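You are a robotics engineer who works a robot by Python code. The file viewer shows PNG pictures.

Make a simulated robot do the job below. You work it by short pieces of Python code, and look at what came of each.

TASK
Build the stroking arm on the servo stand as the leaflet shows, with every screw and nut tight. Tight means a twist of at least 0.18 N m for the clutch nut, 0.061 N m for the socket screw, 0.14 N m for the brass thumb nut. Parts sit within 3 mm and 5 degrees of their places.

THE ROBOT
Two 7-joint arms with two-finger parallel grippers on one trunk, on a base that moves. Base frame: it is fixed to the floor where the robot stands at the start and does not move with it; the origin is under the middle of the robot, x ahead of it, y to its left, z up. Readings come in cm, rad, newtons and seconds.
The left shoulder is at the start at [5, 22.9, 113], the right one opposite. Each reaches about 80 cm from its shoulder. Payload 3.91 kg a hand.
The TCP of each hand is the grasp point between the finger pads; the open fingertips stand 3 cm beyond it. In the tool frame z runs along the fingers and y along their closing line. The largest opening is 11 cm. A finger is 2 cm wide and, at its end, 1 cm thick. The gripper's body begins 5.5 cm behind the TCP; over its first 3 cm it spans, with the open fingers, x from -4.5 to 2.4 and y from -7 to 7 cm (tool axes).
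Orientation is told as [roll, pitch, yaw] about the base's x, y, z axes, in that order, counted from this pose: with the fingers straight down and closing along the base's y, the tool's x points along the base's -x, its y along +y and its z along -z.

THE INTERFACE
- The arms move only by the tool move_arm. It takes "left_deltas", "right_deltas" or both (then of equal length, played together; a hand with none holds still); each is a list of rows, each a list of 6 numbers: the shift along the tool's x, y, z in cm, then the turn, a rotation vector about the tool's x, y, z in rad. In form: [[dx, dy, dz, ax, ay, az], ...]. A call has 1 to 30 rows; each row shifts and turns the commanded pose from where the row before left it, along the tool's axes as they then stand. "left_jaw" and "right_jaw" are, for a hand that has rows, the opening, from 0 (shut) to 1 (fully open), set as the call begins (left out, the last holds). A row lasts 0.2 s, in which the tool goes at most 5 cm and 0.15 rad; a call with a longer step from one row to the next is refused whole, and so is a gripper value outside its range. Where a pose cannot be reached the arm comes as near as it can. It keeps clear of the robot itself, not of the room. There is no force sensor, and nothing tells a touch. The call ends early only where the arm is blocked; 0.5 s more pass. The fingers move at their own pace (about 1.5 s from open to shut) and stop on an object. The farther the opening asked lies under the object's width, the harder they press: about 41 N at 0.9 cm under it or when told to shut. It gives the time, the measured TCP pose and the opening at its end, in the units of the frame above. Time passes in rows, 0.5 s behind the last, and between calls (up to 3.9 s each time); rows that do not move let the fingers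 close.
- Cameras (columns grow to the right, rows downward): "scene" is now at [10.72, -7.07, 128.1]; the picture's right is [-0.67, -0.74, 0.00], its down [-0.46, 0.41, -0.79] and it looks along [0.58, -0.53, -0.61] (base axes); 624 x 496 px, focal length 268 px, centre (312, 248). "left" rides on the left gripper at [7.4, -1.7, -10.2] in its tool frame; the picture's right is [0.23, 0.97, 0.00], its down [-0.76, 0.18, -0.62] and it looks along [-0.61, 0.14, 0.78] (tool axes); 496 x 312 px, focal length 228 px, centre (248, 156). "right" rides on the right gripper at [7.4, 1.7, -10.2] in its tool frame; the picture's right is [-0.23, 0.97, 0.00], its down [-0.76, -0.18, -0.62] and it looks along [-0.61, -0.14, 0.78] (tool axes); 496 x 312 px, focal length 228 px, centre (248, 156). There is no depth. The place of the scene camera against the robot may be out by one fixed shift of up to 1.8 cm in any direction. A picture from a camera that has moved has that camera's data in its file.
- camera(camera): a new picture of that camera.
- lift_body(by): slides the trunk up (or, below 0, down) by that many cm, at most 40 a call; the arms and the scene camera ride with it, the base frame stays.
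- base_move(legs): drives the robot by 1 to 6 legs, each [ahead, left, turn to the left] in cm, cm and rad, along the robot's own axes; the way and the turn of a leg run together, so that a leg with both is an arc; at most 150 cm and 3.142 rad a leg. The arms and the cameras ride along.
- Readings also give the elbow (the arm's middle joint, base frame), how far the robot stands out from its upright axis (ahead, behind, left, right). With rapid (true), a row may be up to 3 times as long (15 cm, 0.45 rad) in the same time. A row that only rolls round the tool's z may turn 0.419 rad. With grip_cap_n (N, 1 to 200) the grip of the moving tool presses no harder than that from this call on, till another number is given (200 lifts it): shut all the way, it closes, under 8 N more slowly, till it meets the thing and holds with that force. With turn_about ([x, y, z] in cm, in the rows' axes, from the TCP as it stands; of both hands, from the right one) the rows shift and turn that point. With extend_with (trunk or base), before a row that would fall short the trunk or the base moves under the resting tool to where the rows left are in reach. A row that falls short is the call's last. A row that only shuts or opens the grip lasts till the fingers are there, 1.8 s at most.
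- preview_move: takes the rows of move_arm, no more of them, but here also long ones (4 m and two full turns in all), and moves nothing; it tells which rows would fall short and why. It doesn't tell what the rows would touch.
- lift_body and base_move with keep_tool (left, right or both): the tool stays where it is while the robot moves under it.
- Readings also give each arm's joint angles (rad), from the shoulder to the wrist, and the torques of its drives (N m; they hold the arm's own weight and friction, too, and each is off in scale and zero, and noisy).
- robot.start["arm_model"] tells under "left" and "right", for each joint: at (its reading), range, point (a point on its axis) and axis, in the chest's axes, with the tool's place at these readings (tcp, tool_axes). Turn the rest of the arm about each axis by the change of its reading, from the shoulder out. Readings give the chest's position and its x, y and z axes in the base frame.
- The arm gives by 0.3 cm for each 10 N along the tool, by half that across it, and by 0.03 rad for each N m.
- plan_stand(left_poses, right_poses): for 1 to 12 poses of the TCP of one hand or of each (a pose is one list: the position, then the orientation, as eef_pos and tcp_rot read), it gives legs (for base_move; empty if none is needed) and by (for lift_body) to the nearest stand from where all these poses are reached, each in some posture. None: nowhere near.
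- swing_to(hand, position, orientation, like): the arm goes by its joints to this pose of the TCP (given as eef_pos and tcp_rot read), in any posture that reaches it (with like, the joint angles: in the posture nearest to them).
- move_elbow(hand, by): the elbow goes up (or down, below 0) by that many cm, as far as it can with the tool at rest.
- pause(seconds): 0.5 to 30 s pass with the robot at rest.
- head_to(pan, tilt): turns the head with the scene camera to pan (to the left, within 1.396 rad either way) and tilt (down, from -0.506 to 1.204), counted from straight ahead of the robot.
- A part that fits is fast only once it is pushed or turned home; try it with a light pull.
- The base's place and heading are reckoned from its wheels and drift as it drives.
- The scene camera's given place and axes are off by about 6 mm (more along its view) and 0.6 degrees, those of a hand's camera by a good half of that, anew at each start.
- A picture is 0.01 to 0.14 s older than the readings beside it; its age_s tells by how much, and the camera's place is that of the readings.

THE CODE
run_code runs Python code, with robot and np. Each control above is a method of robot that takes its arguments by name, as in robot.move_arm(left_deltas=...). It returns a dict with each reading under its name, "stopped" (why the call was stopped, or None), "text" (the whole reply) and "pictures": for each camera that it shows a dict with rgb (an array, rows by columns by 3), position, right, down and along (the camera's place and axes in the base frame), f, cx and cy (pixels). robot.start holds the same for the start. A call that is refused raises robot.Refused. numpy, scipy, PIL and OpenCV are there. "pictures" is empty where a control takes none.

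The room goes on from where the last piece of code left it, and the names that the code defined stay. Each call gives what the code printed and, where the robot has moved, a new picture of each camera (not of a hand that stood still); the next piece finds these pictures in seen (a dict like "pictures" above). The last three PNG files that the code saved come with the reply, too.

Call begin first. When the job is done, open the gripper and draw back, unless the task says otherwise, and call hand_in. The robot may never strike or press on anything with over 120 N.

Request:
begin()

```text
The code runs in /workdir/runs/start0.
t: 0.0
left_eef_pos: [41.33, -5.14, 115.74]
left_tcp_rot: [-0.001, -0.001, 0.001]
left_finger_gap: 11.0
left_joint angles: [1.881, 0.019, -1.248, 1.309, 1.806, -1.957, 1.388]
left_joint torques: [18.6, 2.51, 4.23, -0.26, 0.15, -0.14, 0.01]
left_elbow: [34.32, 21.44, 122.92]
right_eef_pos: [25.97, -32.52, 121.51]
right_tcp_rot: [0.0, 0.001, 0.001]
right_finger_gap: 10.99
right_joint angles: [0.23, 2.133, 0.468, 2.016, -0.723, 1.871, -2.487]
right_joint torques: [3.17, 7.03, 3.89, -4.1, -0.01, 0.0, -0.03]
right_elbow: [2.59, -48.66, 130.17]
trunk travel left (down, up): [-35.0, 15.3]
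robot x, y, heading: [0.09, 0.08, 0.0]
stands out: [45.8, 29.5, 29.5, 56.1]
chest position: [0.04, -0.0, 112.97]
chest axes: [[1.0, 0.0, 0.0], [0.0, 1.0, 0.0], [0.0, 0.0, 1.0]]
head pan, tilt: [-0.738, 0.663]
at 0 s; pictures: scene, right, left
```

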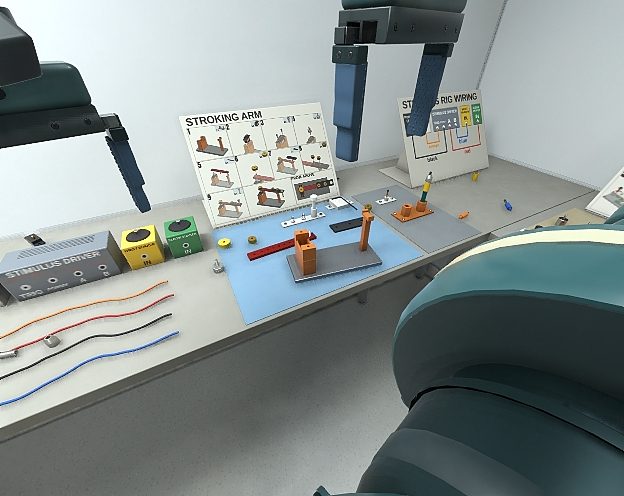

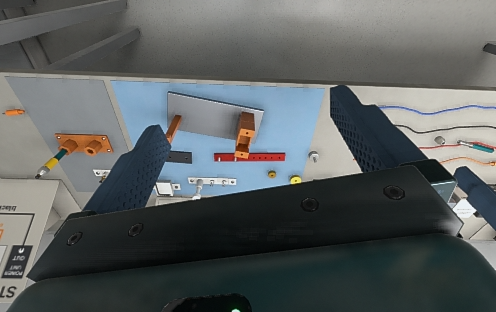

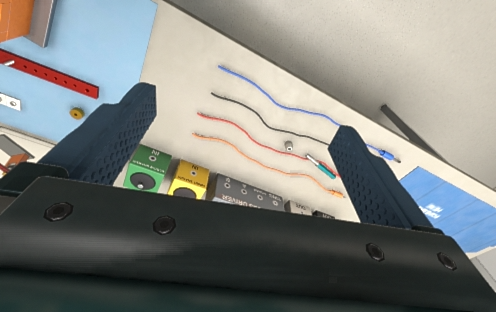

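```python
import numpy as np, cv2, json
from PIL import Image
s=robot.start
for k,v in s.items():
    if k not in('pictures',): print(k, str(v)[:3000])
for k,p in s['pictures'].items():
    print(k,{a:b for a,b in p.items() if a!='rgb'})
def crop(p,box,sc,name):
    im=Image.fromarray(p['rgb'] if isinstance(p,dict) else p).crop(box)
    im=im.resize((int(im.width*sc),int(im.height*sc)),Image.LANCZOS); im.save(name)
crop(s['pictures']['scene'],(170,90,510,330),4,'a.png')
```

```text
stopped None
text t: 0.0
left_eef_pos: [41.33, -5.14, 115.74]
left_tcp_rot: [-0.001, -0.001, 0.001]
left_finger_gap: 11.0
left_joint angles: [1.881, 0.019, -1.248, 1.309, 1.806, -1.957, 1.388]
left_joint torques: [18.6, 2.51, 4.23, -0.26, 0.15, -0.14, 0.01]
left_elbow: [34.32, 21.44, 122.92]
right_eef_pos: [25.97, -32.52, 121.51]
right_tcp_rot: [0.0, 0.001, 0.001]
right_finger_gap: 10.99
right_joint angles: [0.23, 2.133, 0.468, 2.016, -0.723, 1.871, -2.487]
right_joint torques: [3.17, 7.03, 3.89, -4.1, -0.01, 0.0, -0.03]
right_elbow: [2.59, -48.66, 130.17]
trunk travel left (down, up): [-35.0, 15.3]
robot x, y, heading: [0.09, 0.08, 0.0]
stands out: [45.8, 29.5, 29.5, 56.1]
chest position: [0.04, -0.0, 112.97]
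chest axes: [[1.0, 0.0, 0.0], [0.0, 1.0, 0.0], [0.0, 0.0, 1.0]]
head pan, tilt: [-0.738, 0.663]
t 0.0
left_eef_pos [41.33, -5.14, 115.74]
left_tcp_rot [-0.001, -0.001, 0.001]
left_finger_gap 11.0
left_joint angles [1.881, 0.019, -1.248, 1.309, 1.806, -1.957, 1.388]
left_joint torques [18.6, 2.51, 4.23, -0.26, 0.15, -0.14, 0.01]
left_elbow [34.32, 21.44, 122.92]
right_eef_pos [25.97, -32.52, 121.51]
right_tcp_rot [0.0, 0.001, 0.001]
right_finger_gap 10.99
right_joint angles [0.23, 2.133, 0.468, 2.016, -0.723, 1.871, -2.487]
right_joint torques [3.17, 7.03, 3.89, -4.1, -0.01, 0.0, -0.03]
right_elbow [2.59, -48.66, 130.17]
trunk travel left (down, up) [-35.0, 15.3]
robot x, y, heading [0.09, 0.08, 0.0]
stands out [45.8, 29.5, 29.5, 56.1]
chest position [0.04, -0.0, 112.97]
chest axes [[1.0, 0.0, 0.0], [0.0, 1.0, 0.0], [0.0, 0.0, 1.0]]
head pan, tilt [-0.738, 0.663]
arm_model {'left': {'at': [1.88094, 0.0192, -1.24826, 1.30935, 1.80572, -1.95634, 1.38736], 'range': [[-1.15192, 2.96706], [-0.40143, 2.56563], [-2.56563, 2.56563], [0.03491, 2.51327], [-2.86234, 2.86234], [-2.00713, 2.00713], [-3.00197, 3.00197]], 'point': [[5.0, 16.46, 0.0], [5.0, 22.9, 0.0], [13.85, 23.08, 2.84], [34.36, 21.6, 10.08], [37.86, 13.38, 14.12], [41.32, -5.21, 21.78], [41.32, -5.2, 16.28]], 'axis': [[0.0, -1.0, 0.0], [-0.3053, 0.0, 0.9523], [-0.9521, -0.0192, -0.3052], [0.2953, -0.3169, -0.9013], [-0.1694, 0.911, -0.3759], [-0.9832, -0.1827, 0.0003], [0.0004, -0.0002, 1.0]], 'slides': [False, False, False, False, False, False, False], 'tcp': [41.31, -5.2, 2.78], 'tool_axes': [[-1.0, -0.0003, 0.0004], [-0.0003, 1.0, 0.0002], [-0.0004, 0.0002, -1.0]]}, 'right': {'at': [0.23056, 2.13297, 0.46775, 2.01568, -0.72326, 1.87099, -2.48779], 'range': [[-1.15192, 2.96706], [-0.40143, 2.56563], [-2.56563, 2.56563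], [0.03491, 2.51327], [-2.86234, 2.86234], [-2.00713, 2.00713], [-3.00197, 3.00197]], 'point': [[5.0, -16.46, 0.0], [5.0, -22.9, 0.0], [3.87, -30.77, 4.83], [2.79, -48.65, 17.24], [10.52, -44.39, 21.51], [25.98, -32.54, 27.55], [25.98, -32.53, 22.05]], 'axis': [[0.0, -1.0, 0.0], [-0.9735, 0.0, -0.2285], [-0.1218, -0.8461, 0.5189], [-0.6116, 0.4758, 0.6322], [0.7581, 0.5811, 0.296], [-0.6084, 0.7937, 0.0], [0.0004, 0.0002, -1.0]], 'slides': [False, False, False, False, False, False, False], 'tcp': [25.99, -32.53, 8.55], 'tool_axes': [[-1.0, -0.0003, -0.0004], [-0.0003, 1.0, 0.0002], [0.0004, 0.0002, -1.0]]}}
scene {'position': array([ 10.72,  -7.07, 128.1 ]), 'right': array([-0.6724, -0.7401,  0.    ]), 'down': array([-0.4552,  0.4136, -0.7885]), 'along': array([ 0.5836, -0.5302, -0.615 ]), 'f': 267.8, 'cx': 312.0, 'cy': 248.0, 'age_s': 0.025}
right {'position': array([ 18.59, -30.89, 131.83]), 'right': array([ 2.275e-01,  9.738e-01, -1.000e-04]), 'down': array([ 0.7618, -0.1779,  0.6228]), 'along': array([ 0.6065, -0.1417, -0.7824]), 'f': 227.9, 'cx': 248.0, 'cy': 156.0, 'age_s': 0.029}
left {'position': array([ 33.79,  -6.93, 126.05]), 'right': array([-2.284e-01,  9.736e-01, -3.000e-04]), 'down': array([0.7616, 0.1789, 0.6229]), 'along': array([ 0.6065,  0.142 , -0.7823]), 'f': 227.9, 'cx': 248.0, 'cy': 156.0, 'age_s': 0.041}
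at 0 s; pictures: a.png
```

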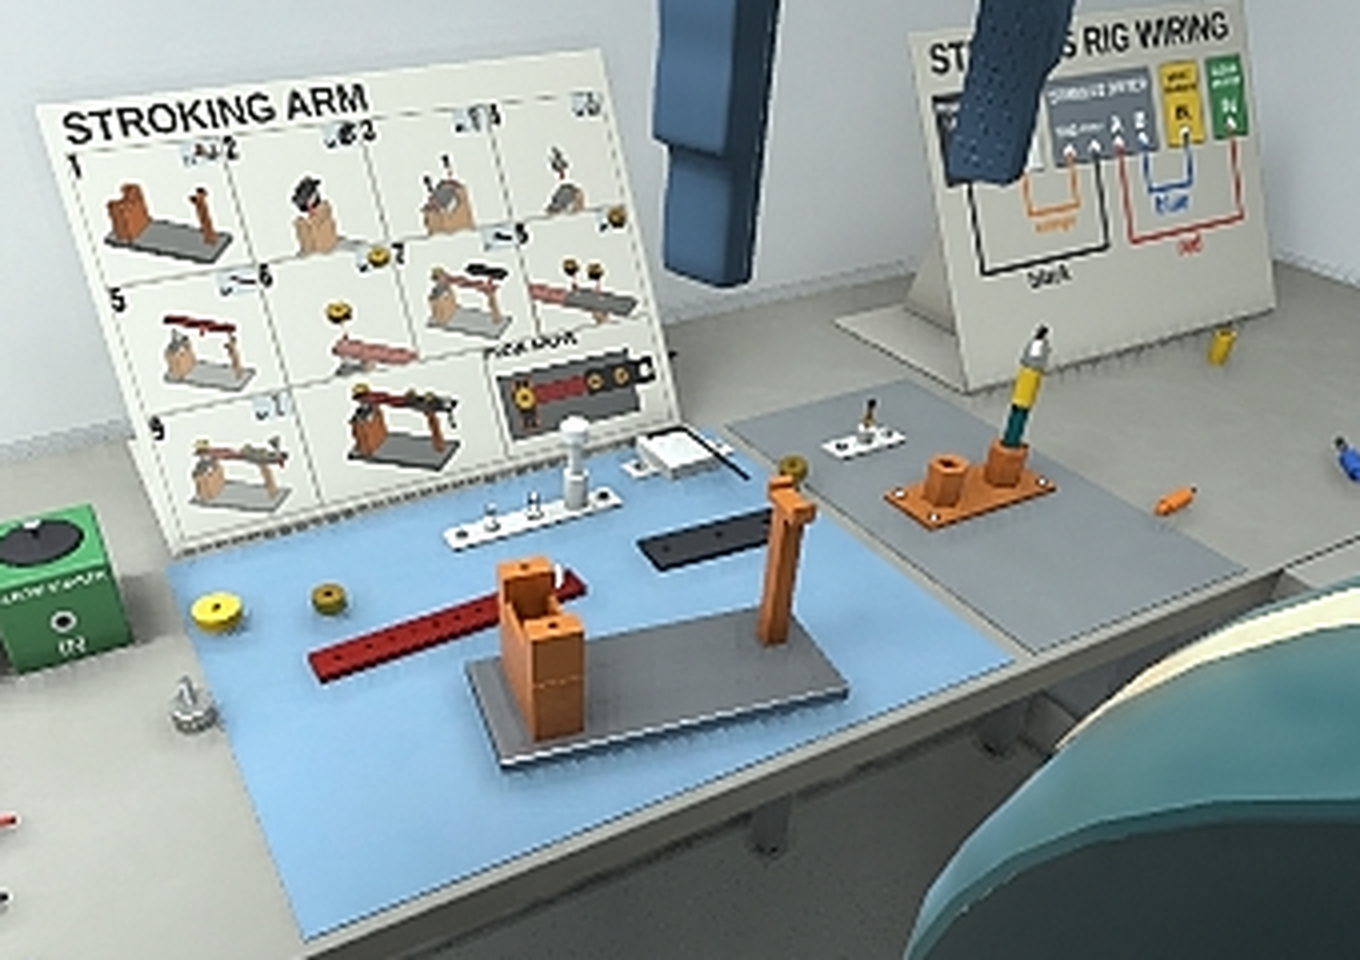

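```python
from scipy.spatial.transform import Rotation as Rot
import pickle, os, time
R0=np.diag([-1.,1,-1])
def rpy2R(r): return Rot.from_euler('xyz',r).as_matrix()@R0
def R2rpy(R): return Rot.from_matrix(R@R0.T).as_euler('xyz')
def ray(p,u,v):
    d=np.array(p['along'])+np.array(p['right'])*(u-p['cx'])/p['f']+np.array(p['down'])*(v-p['cy'])/p['f']
    return np.array(p['position'],float),d/np.linalg.norm(d)
def onz(p,u,v,z):
    o,d=ray(p,u,v); return o+d*(z-o[2])/d[2]
def proj(p,X):
    d=np.array(X,float)-p['position']; z=d@p['along']
    return np.stack([p['cx']+p['f']*(d@p['right'])/z,p['cy']+p['f']*(d@p['down'])/z],-1)
def tri(obs):
    A=np.zeros((3,3));b=np.zeros(3)
    for p,u,v in obs:
        o,d=ray(p,u,v);M=np.eye(3)-np.outer(d,d);A+=M;b+=M@o
    X=np.linalg.solve(A,b)
    return X,[np.round(proj(p,X)-[u,v],1) for p,u,v in obs]
np.set_printoptions(precision=3,suppress=True,linewidth=150)
S0=s['pictures']
print(tri([(S0['scene'],224,242),(S0['right'],296,179)]))
print(tri([(S0['scene'],252,240),(S0['right'],272,174),(S0['left'],77,113)]))
print(tri([(S0['scene'],246,325),(S0['right'],324,89)]))
ims=[]
for pan,tilt in [(0.6,0.6),(0.0,0.6),(-1.39,0.5)]:
    r=robot.head_to(pan=pan,tilt=tilt)
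    r=robot.camera(camera='scene'); ims.append(r['pictures']['scene'])
for i,p in enumerate(ims): crop(p,(0,0,624,496),2,f'h{i}.png')
print(r.keys())
```

```text
(array([ 65.634, -27.63 ,  86.765]), [array([3. , 2.4]), array([2. , 2.9])])
(array([ 61.504, -33.68 ,  87.066]), [array([3.9, 1.1]), array([2.1, 1.7]), array([1.5, 1.3])])
(array([ 41.675, -19.044,  84.809]), [array([3.3, 2.2]), array([1.9, 2.9])])
dict_keys(['stopped', 'text', 'taken', 'pictures'])
at 5 s; pictures: scene, h0.png, h1.png, h2.png
```

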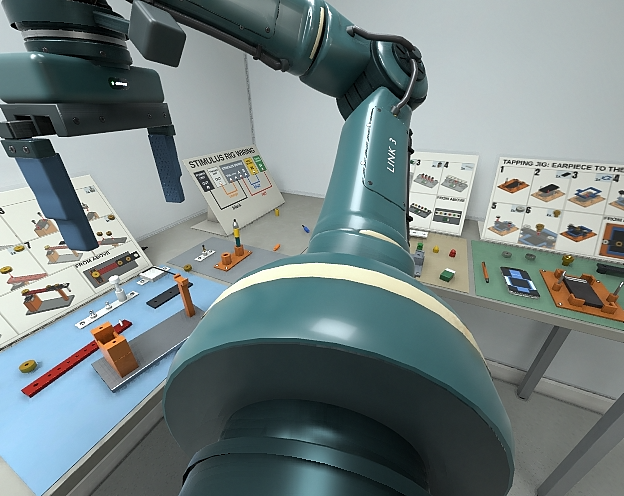

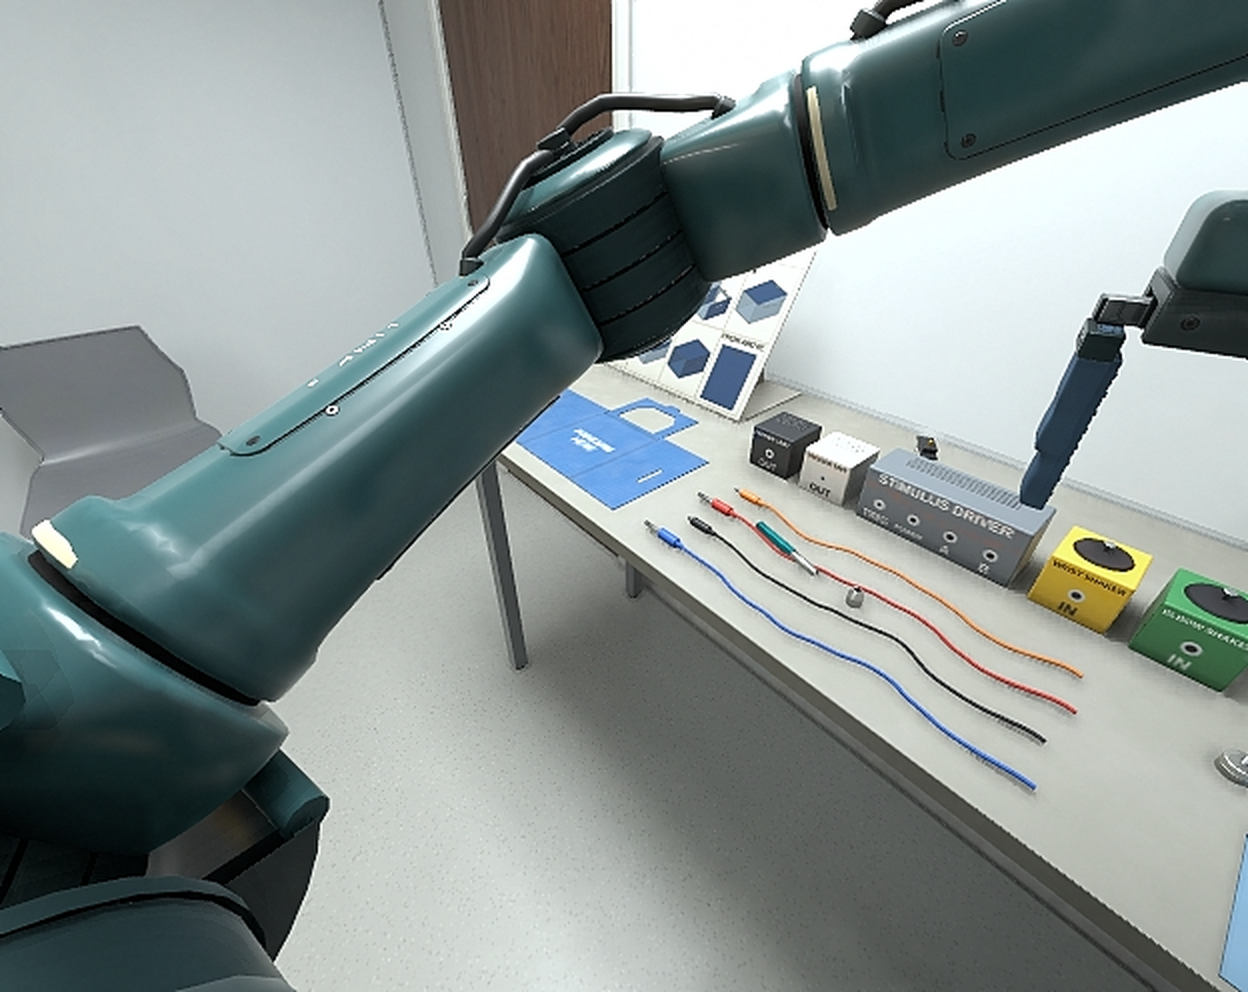

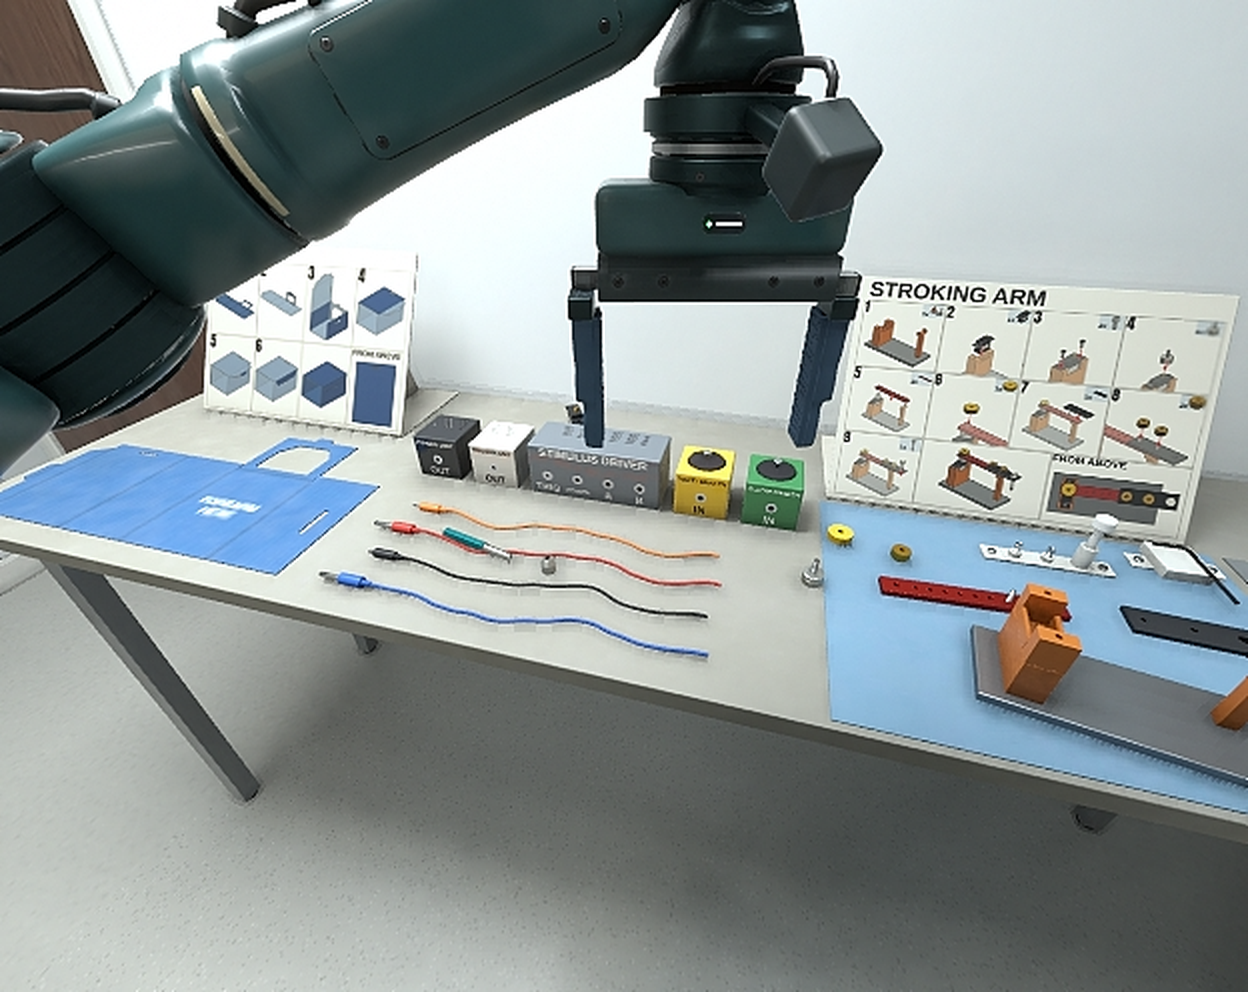

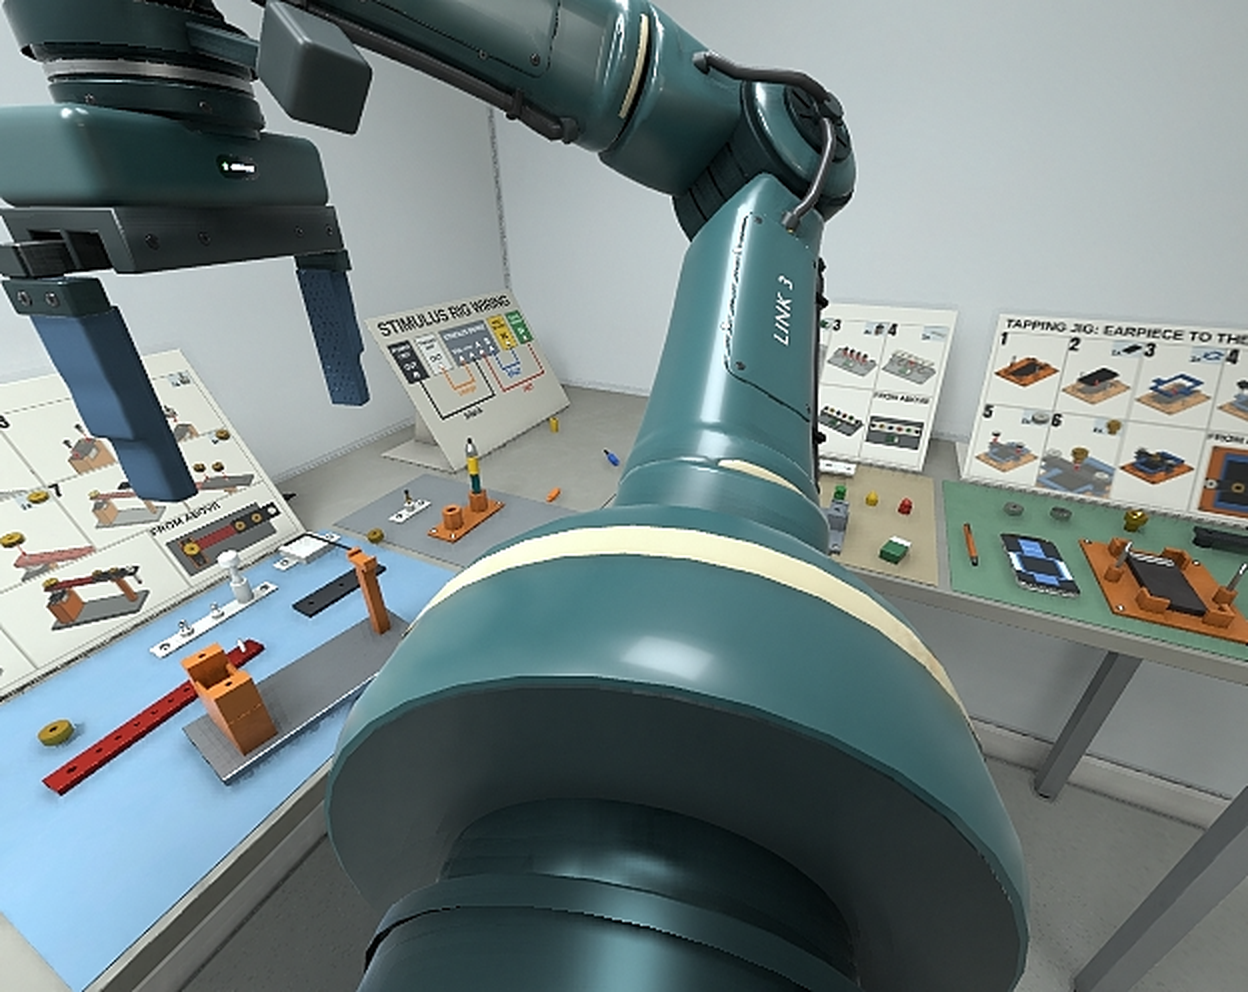

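```python
def topview(p,z,x0,x1,y0,y1,res=0.1):
    # image up = +x, image left = +y
    xs=np.arange(x1,x0,-res); ys=np.arange(y1,y0,-res)
    X,Y=np.meshgrid(xs,ys,indexing='ij')
    P=np.stack([X,Y,np.full_like(X,z)],-1)
    uv=proj(p,P).astype(np.float32)
    dep=(P-p['position'])@p['along']
    im=cv2.remap(p['rgb'],uv[...,0],uv[...,1],cv2.INTER_CUBIC)
    im[dep<=0]=0
    return im
def grid(im,x0,x1,y0,y1,res,step):
    im=im.copy()
    for x in np.arange(np.ceil(x0/step)*step,x1,step):
        r=int((x1-x)/res); cv2.line(im,(0,r),(im.shape[1],r),(255,0,255),1); cv2.putText(im,f'{x:g}',(2,r-2),0,0.5,(255,0,0),1)
    for y in np.arange(np.ceil(y0/step)*step,y1,step):
        c=int((y1-y)/res); cv2.line(im,(c,0),(c,im.shape[0]),(255,0,255),1); cv2.putText(im,f'{y:g}',(c+2,14),0,0.5,(255,0,0),1)
    return im
b=(-40,110,-130,90)
for i,p in enumerate([ims[1],S0['scene'],ims[2]]):
    Image.fromarray(grid(topview(p,85,*b,0.2),*b,0.2,10)).save(f't{i}.png')
```

```text
at 5 s; pictures: t0.png, t1.png, t2.png
```

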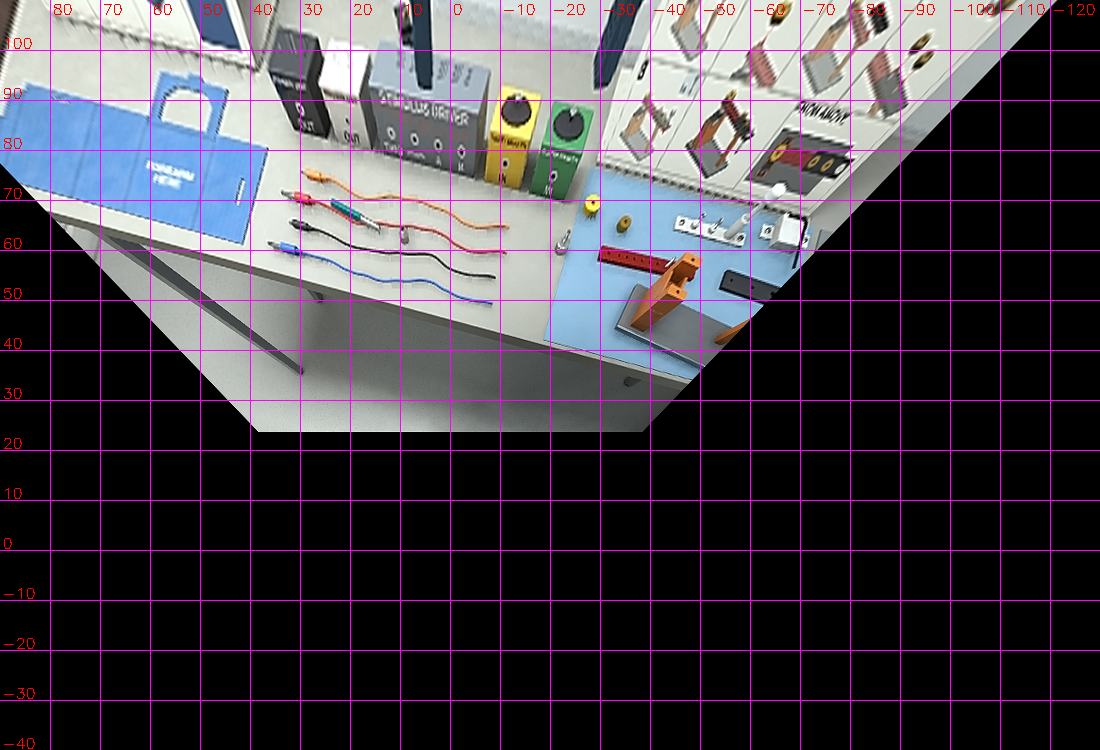

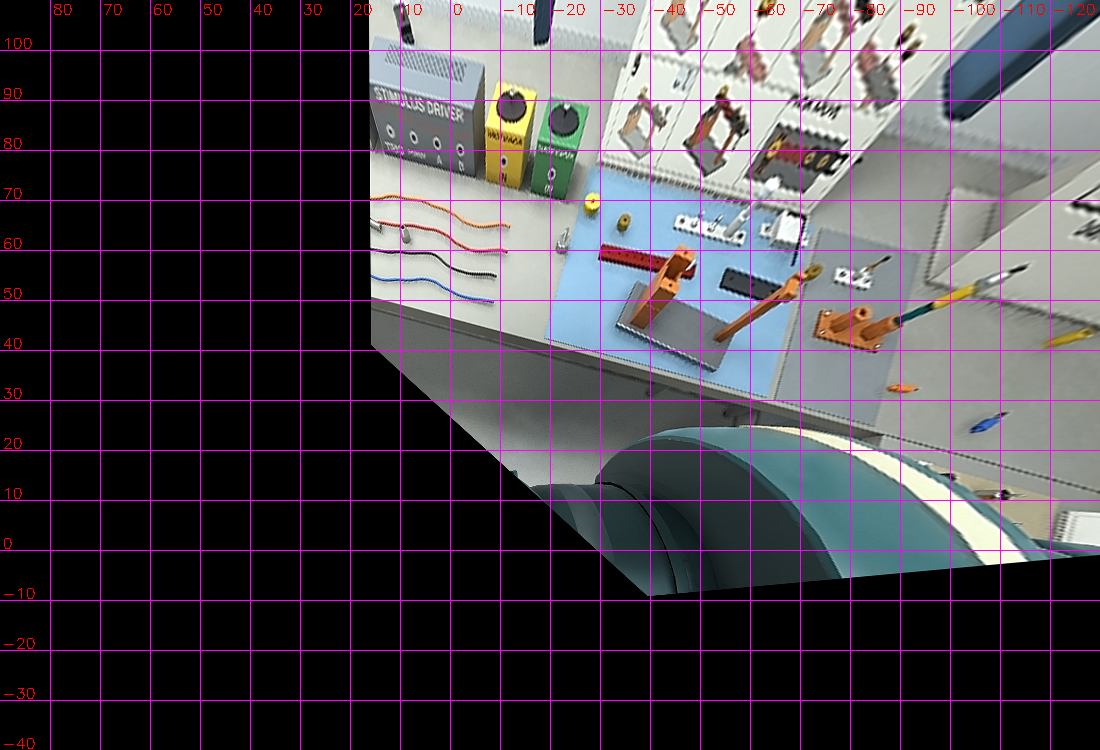

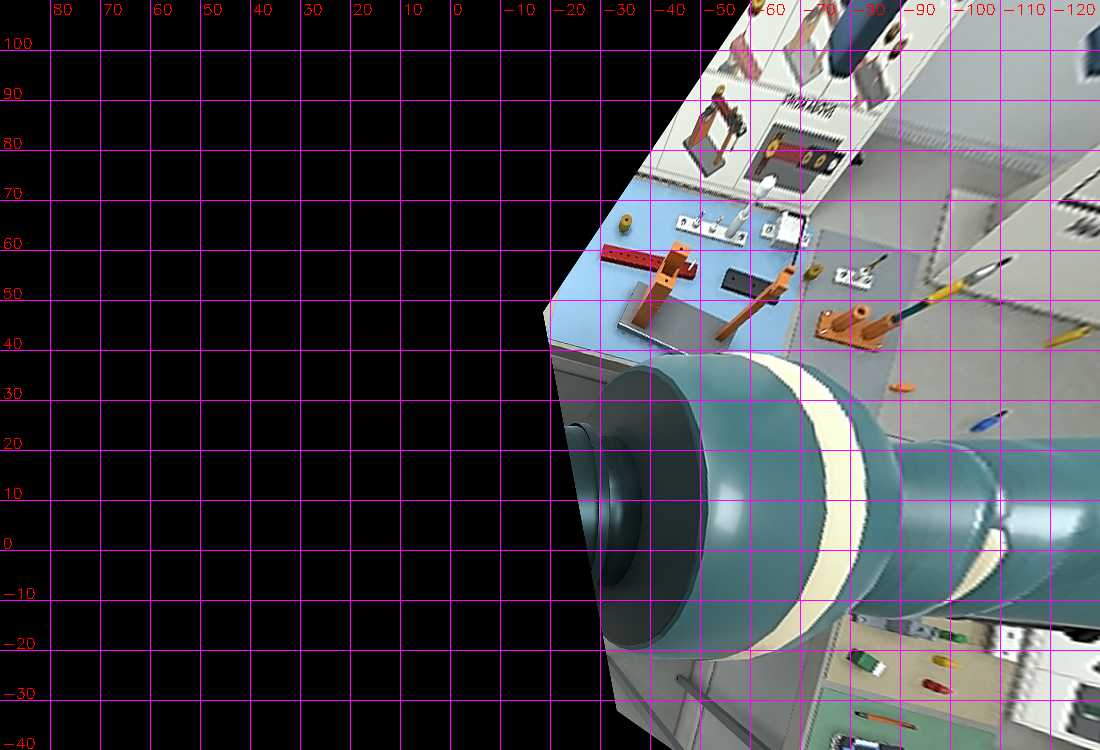

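```python
ST={}
def upd(r):
    for k,v in r.items():
        if k not in('pictures','text'): ST[k]=v
    if r.get('stopped'): print('STOPPED:',r['stopped'])
    return r
upd(s)
def pose(h): return np.array(ST[h+'_eef_pos'],float), rpy2R(ST[h+'_tcp_rot'])
def cam(c):
    return robot.camera(camera=c)['pictures'][c]
def st(h=None):
    for hh in ([h] if h else ['left','right']):
        print(hh,'pos',ST[hh+'_eef_pos'],'rot',ST[hh+'_tcp_rot'],'gap',ST[hh+'_finger_gap'],'q',ST[hh+'_joint angles'],'elb',ST[hh+'_elbow'])
    print('t',ST['t'],'base',ST['robot x, y, heading'],'chest',ST['chest position'])
r=upd(robot.base_move(legs=[[0,0,-0.27],[3,-28,0]]))
r=upd(robot.head_to(pan=0,tilt=0.65))
print(r['text'])
```

```text
t: 11.4
left_eef_pos: [33.82, -43.48, 115.75]
left_tcp_rot: [0.0, 0.0, -0.271]
left_finger_gap: 11.0
left_joint angles: [1.881, 0.019, -1.248, 1.309, 1.806, -1.957, 1.388]
left_joint torques: [18.83, 2.36, 4.24, -0.37, 0.18, -0.14, 0.03]
left_elbow: [34.62, -15.94, 123.14]
right_eef_pos: [11.8, -65.67, 121.42]
right_tcp_rot: [0.0, 0.0, -0.272]
right_finger_gap: 10.99
right_joint angles: [0.23, 2.133, 0.468, 2.016, -0.723, 1.871, -2.487]
right_joint torques: [3.14, 7.02, 3.89, -4.12, -0.02, 0.01, -0.04]
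right_elbow: [-14.88, -74.96, 130.25]
trunk travel left (down, up): [-35.0, 15.3]
robot x, y, heading: [-4.4, -27.36, -0.271]
stands out: [45.8, 29.5, 29.5, 56.1]
chest position: [-4.44, -27.3, 112.97]
chest axes: [[0.9632, -0.2688, 0.0], [0.2688, 0.9632, 0.0], [0.0, 0.0, 1.0]]
head pan, tilt: [0.0, 0.649]
at 11 s; pictures: scene, right, left
```

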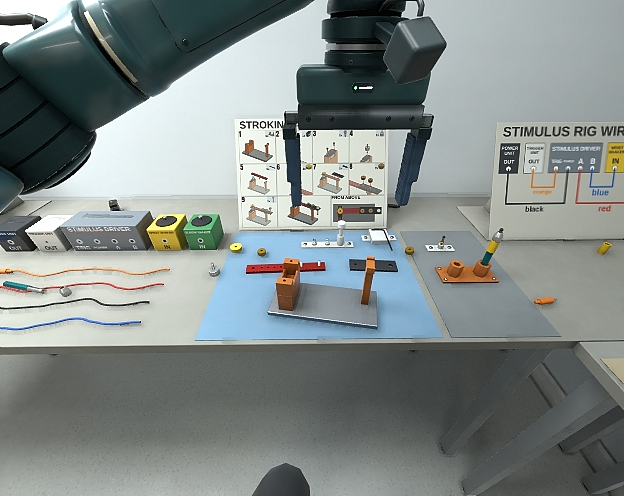

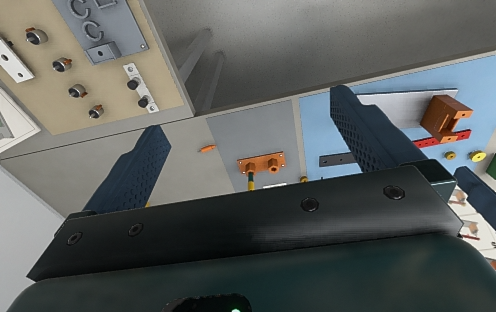

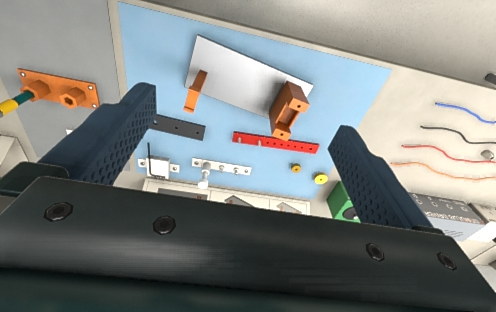

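```python
H0=-0.271; O0=np.array([-4.4,-27.36,0.])
RW=Rot.from_euler('z',H0).as_matrix()
def toW(p): return RW.T@(np.array(p,float)-O0)
def fromW(p): return RW@np.array(p,float)+O0
def picW(p):
    q=dict(p); q['position']=toW(p['position'])
    for k in('right','down','along'): q[k]=RW.T@np.array(p[k])
    return q
def pose(h): return toW(ST[h+'_eef_pos']), RW.T@rpy2R(ST[h+'_tcp_rot'])
def cam(c):
    p=picW(robot.camera(camera=c)['pictures'][c]); p['cam']=c
    if c!='scene': p['tcp'],p['R']=pose(c); p['gap']=ST[c+'_finger_gap']
    return p
def st(h=None):
    for hh in ([h] if h else ['left','right']):
        p,R=pose(hh)
        print(hh,'pos',p.round(2),'rpy',R2rpy(R).round(3),'gap',ST[hh+'_finger_gap'],'q',ST[hh+'_joint angles'],'elb',toW(ST[hh+'_elbow']).round(0))
    print('t',ST['t'],'chest',toW(ST['chest position']).round(2))
def rows_between(p0,Ra,p1,Rb,v=4.0,w=0.12,n=None):
    rv=Rot.from_matrix(Ra.T@Rb).as_rotvec()
    if n is None: n=max(1,int(np.ceil(max(np.linalg.norm(p1-p0)/v,np.linalg.norm(rv)/w))))
    rows=[];R=Ra.copy()
    for i in range(n):
        rows.append(list(R.T@((p1-p0)/n))+list(rv/n)); R=R@Rot.from_rotvec(rv/n).as_matrix()
    return rows
def send(h,rows,jaw=None,**kw):
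    r=None
    for i in range(0,len(rows),30):
        a={h+'_deltas':[[float(x) for x in q] for q in rows[i:i+30]]}
        if jaw is not None: a[h+'_jaw']=float(jaw)
        r=upd(robot.move_arm(**a,**kw))
        if r.get('stopped'): break
    return r
def go(h,p=None,R=None,jaw=None,v=4.0,w=0.12,**kw):
    p0,Ra=pose(h)
    p=p0 if p is None else np.array(p,float)
    if R is None: R=Ra
    elif np.ndim(R)==1: R=rpy2R(R)
    r=send(h,rows_between(p0,Ra,p,R,v,w),jaw,**kw)
    p1,R1=pose(h)
    e=np.linalg.norm(p1-p); a=np.linalg.norm(Rot.from_matrix(R1.T@R).as_rotvec())
    if e>0.3 or a>0.03: print('go: off by',(p1-p).round(2),round(a,3))
    return r
def prev(h,*wps):
    p0,Ra=pose(h);rows=[]
    for p,R in wps:
        if np.ndim(R)==1: R=rpy2R(R)
        p=np.array(p,float); rows+=rows_between(p0,Ra,p,R,n=1); p0,Ra=p,R
    r=robot.preview_move(**{h+'_deltas':[[float(x) for x in q] for q in rows]})
    print(r['text']); return r
def swing(h,p,R,like=None):
    if np.ndim(R)==1: R=rpy2R(R)
    a=dict(hand=h,position=[float(x) for x in fromW(p)],orientation=[float(x) for x in R2rpy(RW@R)])
    if like is not None: a['like']=[float(x) for x in like]
    return upd(robot.swing_to(**a))
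A=cam('scene');B=cam('left');C=cam('right')
st()
for n,(u,v) in dict(bl=(240,230),br=(388,229),matfl=(195,341),matfr=(442,337),matbl=(232,233)).items(): print(n,onz(A,u,v,85))
print(tri([(A,195,341),(B,392,68)]),tri([(A,442,337),(B,118,3),(C,299,97)]))
print(tri([(A,236,247),(B,321,178),(C,478,157)]))
prev('right',([55,-5,112],[0,-0.7,0]))
```

```text
left pos [ 41.14  -5.3  115.75] rpy [0. 0. 0.] gap 11.0 q [1.881, 0.019, -1.248, 1.309, 1.806, -1.957, 1.388] elb [ 35.  21. 123.]
right pos [ 25.86 -32.58 121.42] rpy [ 0.     0.    -0.001] gap 10.99 q [0.23, 2.133, 0.468, 2.016, -0.723, 1.871, -2.487] elb [  3. -49. 130.]
t 11.4 chest [ -0.05   0.05 112.97]
bl [79.162 20.988 85.   ]
br [ 79.615 -22.507  85.   ]
matfl [42.244 21.396 85.   ]
matfr [ 43.002 -24.193  85.   ]
matbl [77.595 22.961 85.   ]
(array([40.405, 19.744, 87.263]), [array([2.4, 1.7]), array([2.4, 1.9])]) (array([ 41.714, -24.584,  85.444]), [array([5.7, 4.7]), array([3.5, 3.5]), array([2. , 2.4])])
(array([68.326, 19.285, 85.924]), [array([1.1, 3.1]), array([-0.9,  2.1]), array([2.8, 0.6])])
right hand would fall short: row 1 (row 1: the arm would meet the other arm; short by 12.3 cm and 0.209 rad; the last pose is in reach with the trunk moved by 15.0 cm; with extend_with the robot looks for a place from which the rows are in reach)
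at 11 s; pictures: scene
```

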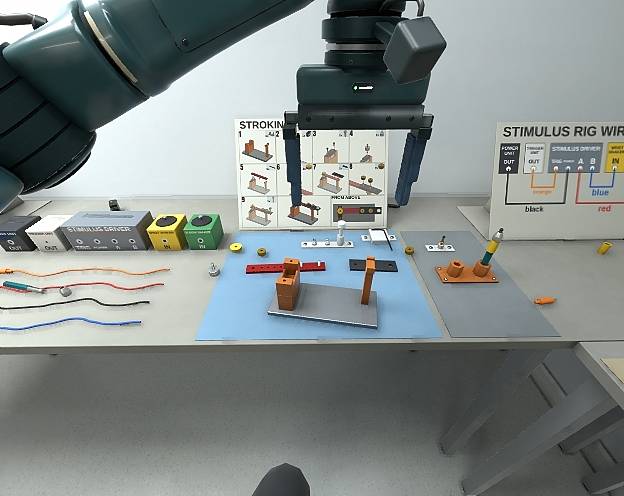

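```python
go('left',[38,28,115],[0,0,0])
upd(robot.head_to(pan=0,tilt=1.2))
A=cam('scene');crop(A,(0,0,624,496),2,'a.png')
prev('left',([38,28,115],[0,0.9,0]))
st()
```

```text
left hand would fall short: row 1 (row 1: joint 3, 6 at its end (1 is at the shoulder); short by 0.1 cm and 0.244 rad; the last pose is in reach with the trunk moved by 5.0 cm; with extend_with the robot looks for a place from which the rows are in reach)
left pos [ 38.08  27.95 115.11] rpy [0. 0. 0.] gap 11.0 q [2.14, 1.037, -1.571, 1.859, 2.009, -1.946, 0.906] elb [ 20.  49. 123.]
right pos [ 25.86 -32.58 121.42] rpy [ 0.     0.    -0.001] gap 10.99 q [0.23, 2.135, 0.469, 2.012, -0.723, 1.873, -2.489] elb [  3. -49. 130.]
t 14.9 chest [ -0.09   0.02 112.78]
at 15 s; pictures: scene, left, a.png
```

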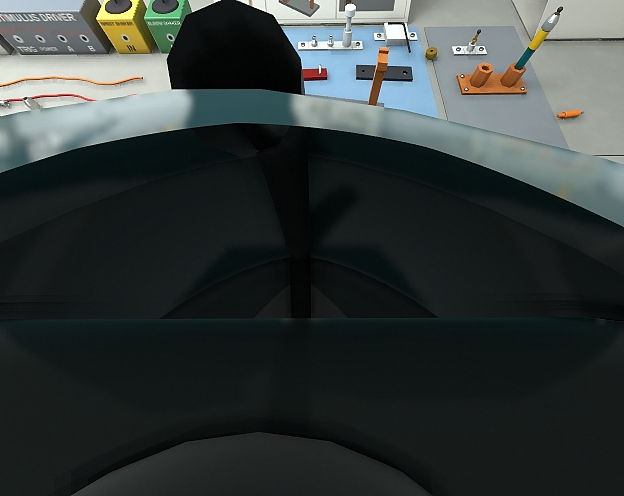

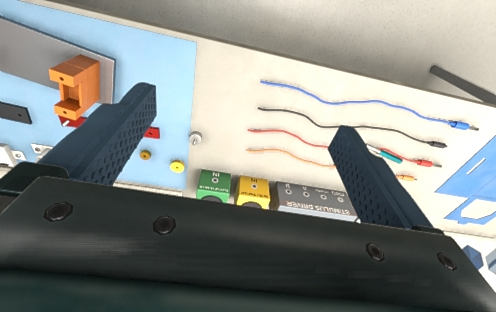

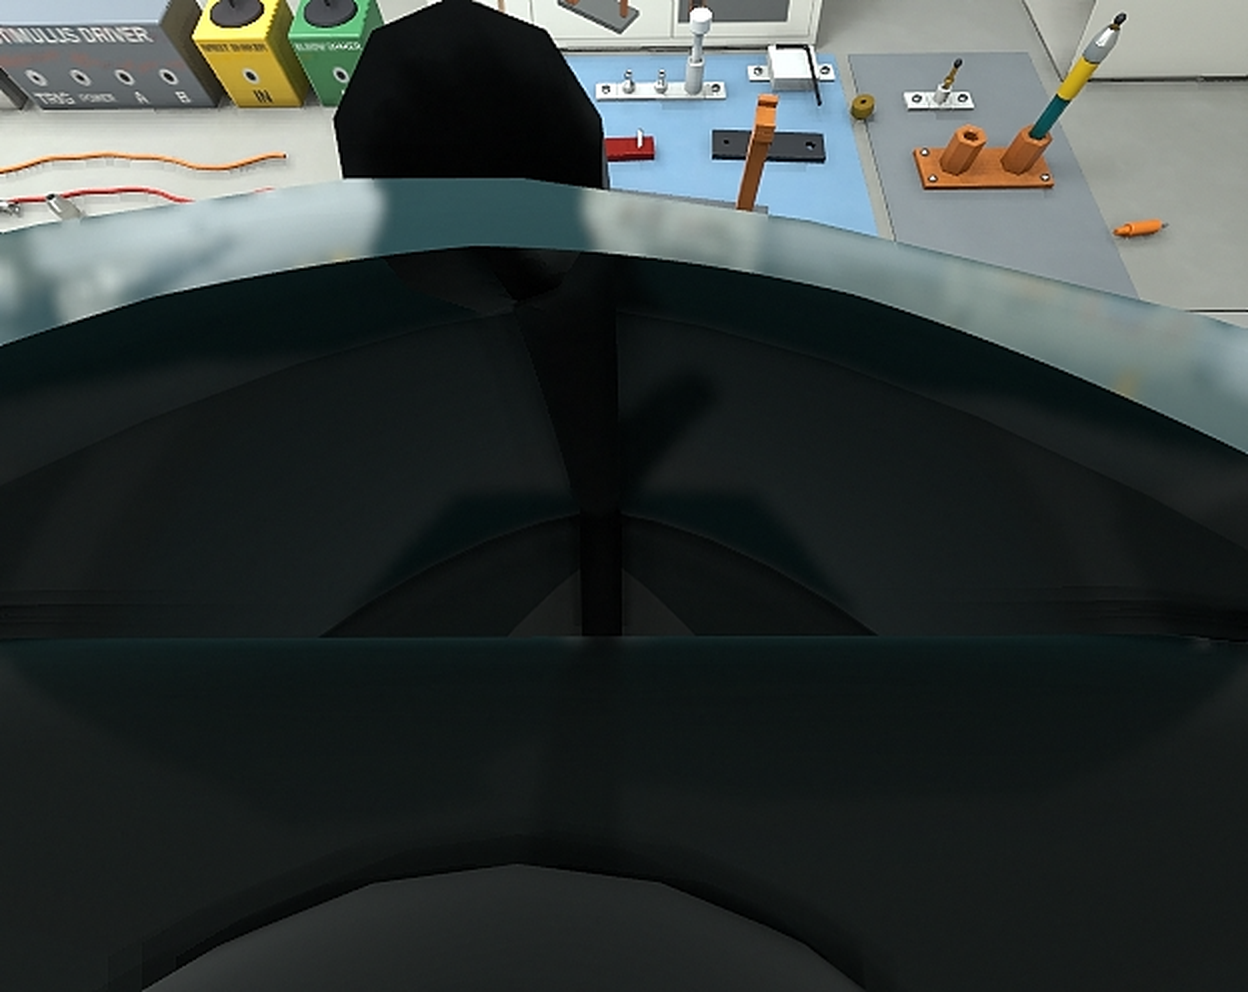

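```python
upd(robot.head_to(pan=0,tilt=0.65))
prev('right',([30,-32,117],[0,0,1.57]))
prev('right',([30,-32,117],[0,0,-1.57]))
```

```text
right hand would fall short: row 1 (row 1: joint 6, 7 at its end (1 is at the shoulder); short by 3.2 cm and 0.838 rad; another posture of the arm reaches the last pose; with extend_with the robot looks for a place from which the rows are in reach)
every row is in reach
at 16 s; pictures: scene
```

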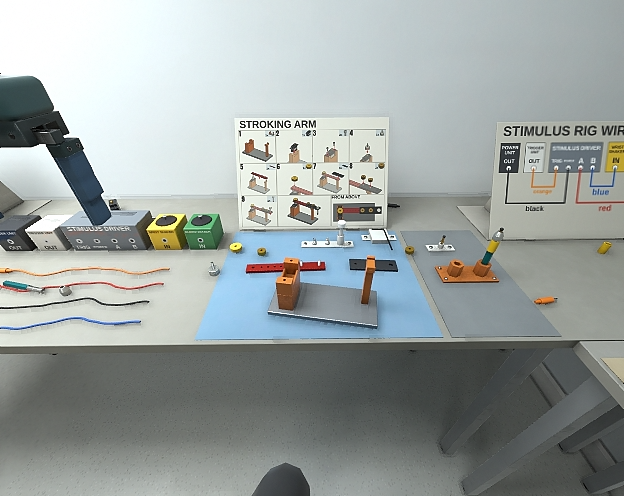

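```python
go('left',[33,26,114],[0,0,-1.7])
B=cam('left');crop(B,(0,0,496,312),2.5,'a.png');st('left')
```

```text
left pos [ 33.    26.19 114.05] rpy [ 0.001  0.001 -1.701] gap 11.0 q [2.087, 1.103, -1.449, 2.07, 2.082, -1.95, -0.618] elb [ 19.  50. 121.]
t 19.7 chest [ -0.24  -0.11 113.09]
at 20 s; pictures: scene, left, a.png
```

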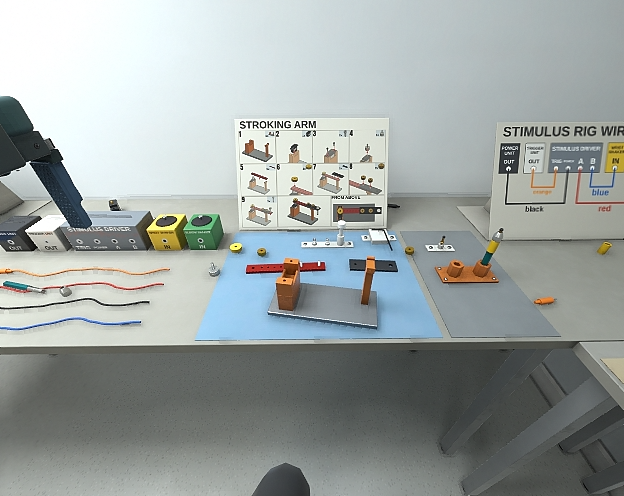

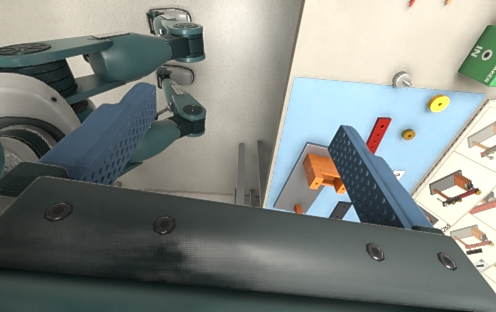

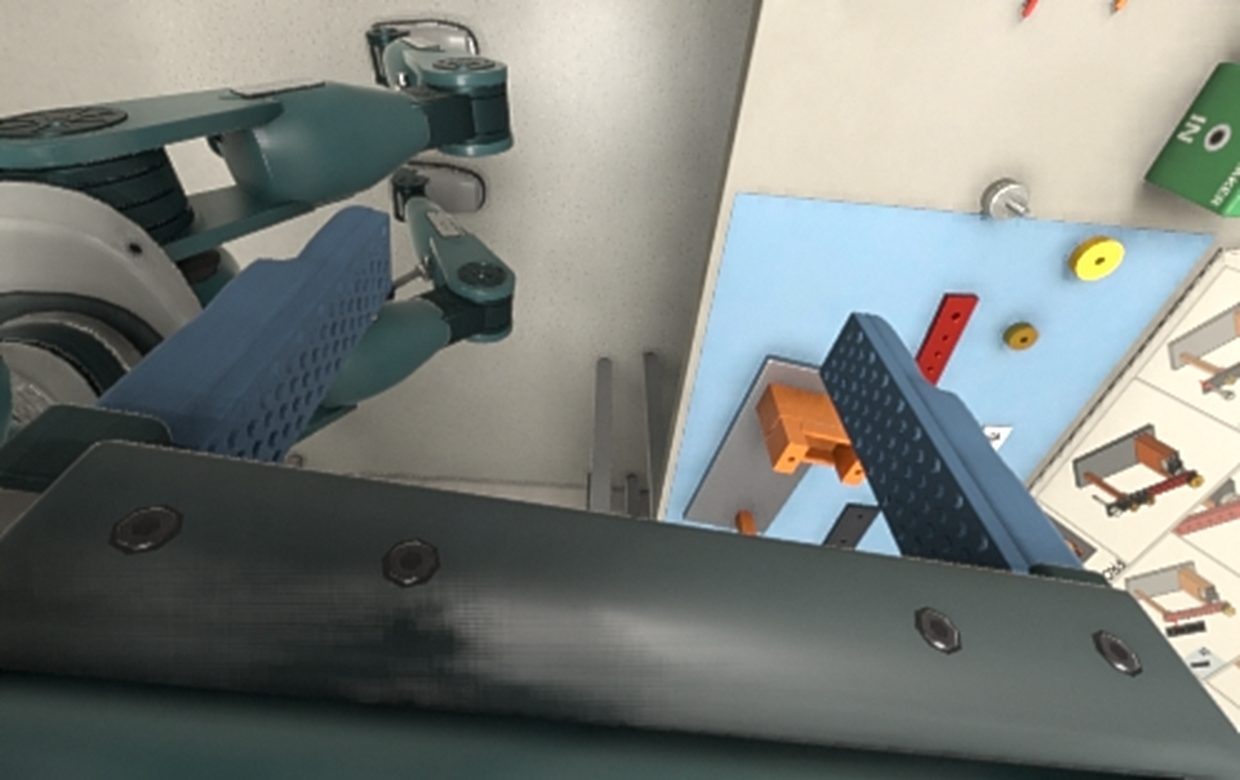

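```python
go('left',[30,32,114],[0,0,0])
r=upd(robot.base_move(legs=[[17,0,0]]))
st()
prev('right',([55,-20,116],[0,-0.5,0]),([70,0,108],[0,-0.85,0]),([73,10,108],[0,-0.85,0]))
```

```text
left pos [ 46.62  32.14 113.9 ] rpy [-0.004  0.002  0.002] gap 11.0 q [2.265, 1.309, -1.593, 2.117, 2.101, -2.012, 0.93] elb [ 29.  53. 119.]
right pos [ 42.69 -32.49 121.58] rpy [0.    0.    0.001] gap 10.99 q [0.23, 2.135, 0.468, 2.014, -0.723, 1.871, -2.489] elb [ 19. -49. 130.]
t 24.9 chest [ 16.54  -0.09 112.94]
right hand would fall short: row 2, 3 (row 2: joint 1, 2 at its end (1 is at the shoulder); short by 11.3 cm and 0.157 rad; another posture of the arm reaches the last pose; with extend_with the robot looks for a place from which the rows are in reach)
at 25 s; pictures: scene, right, left
```

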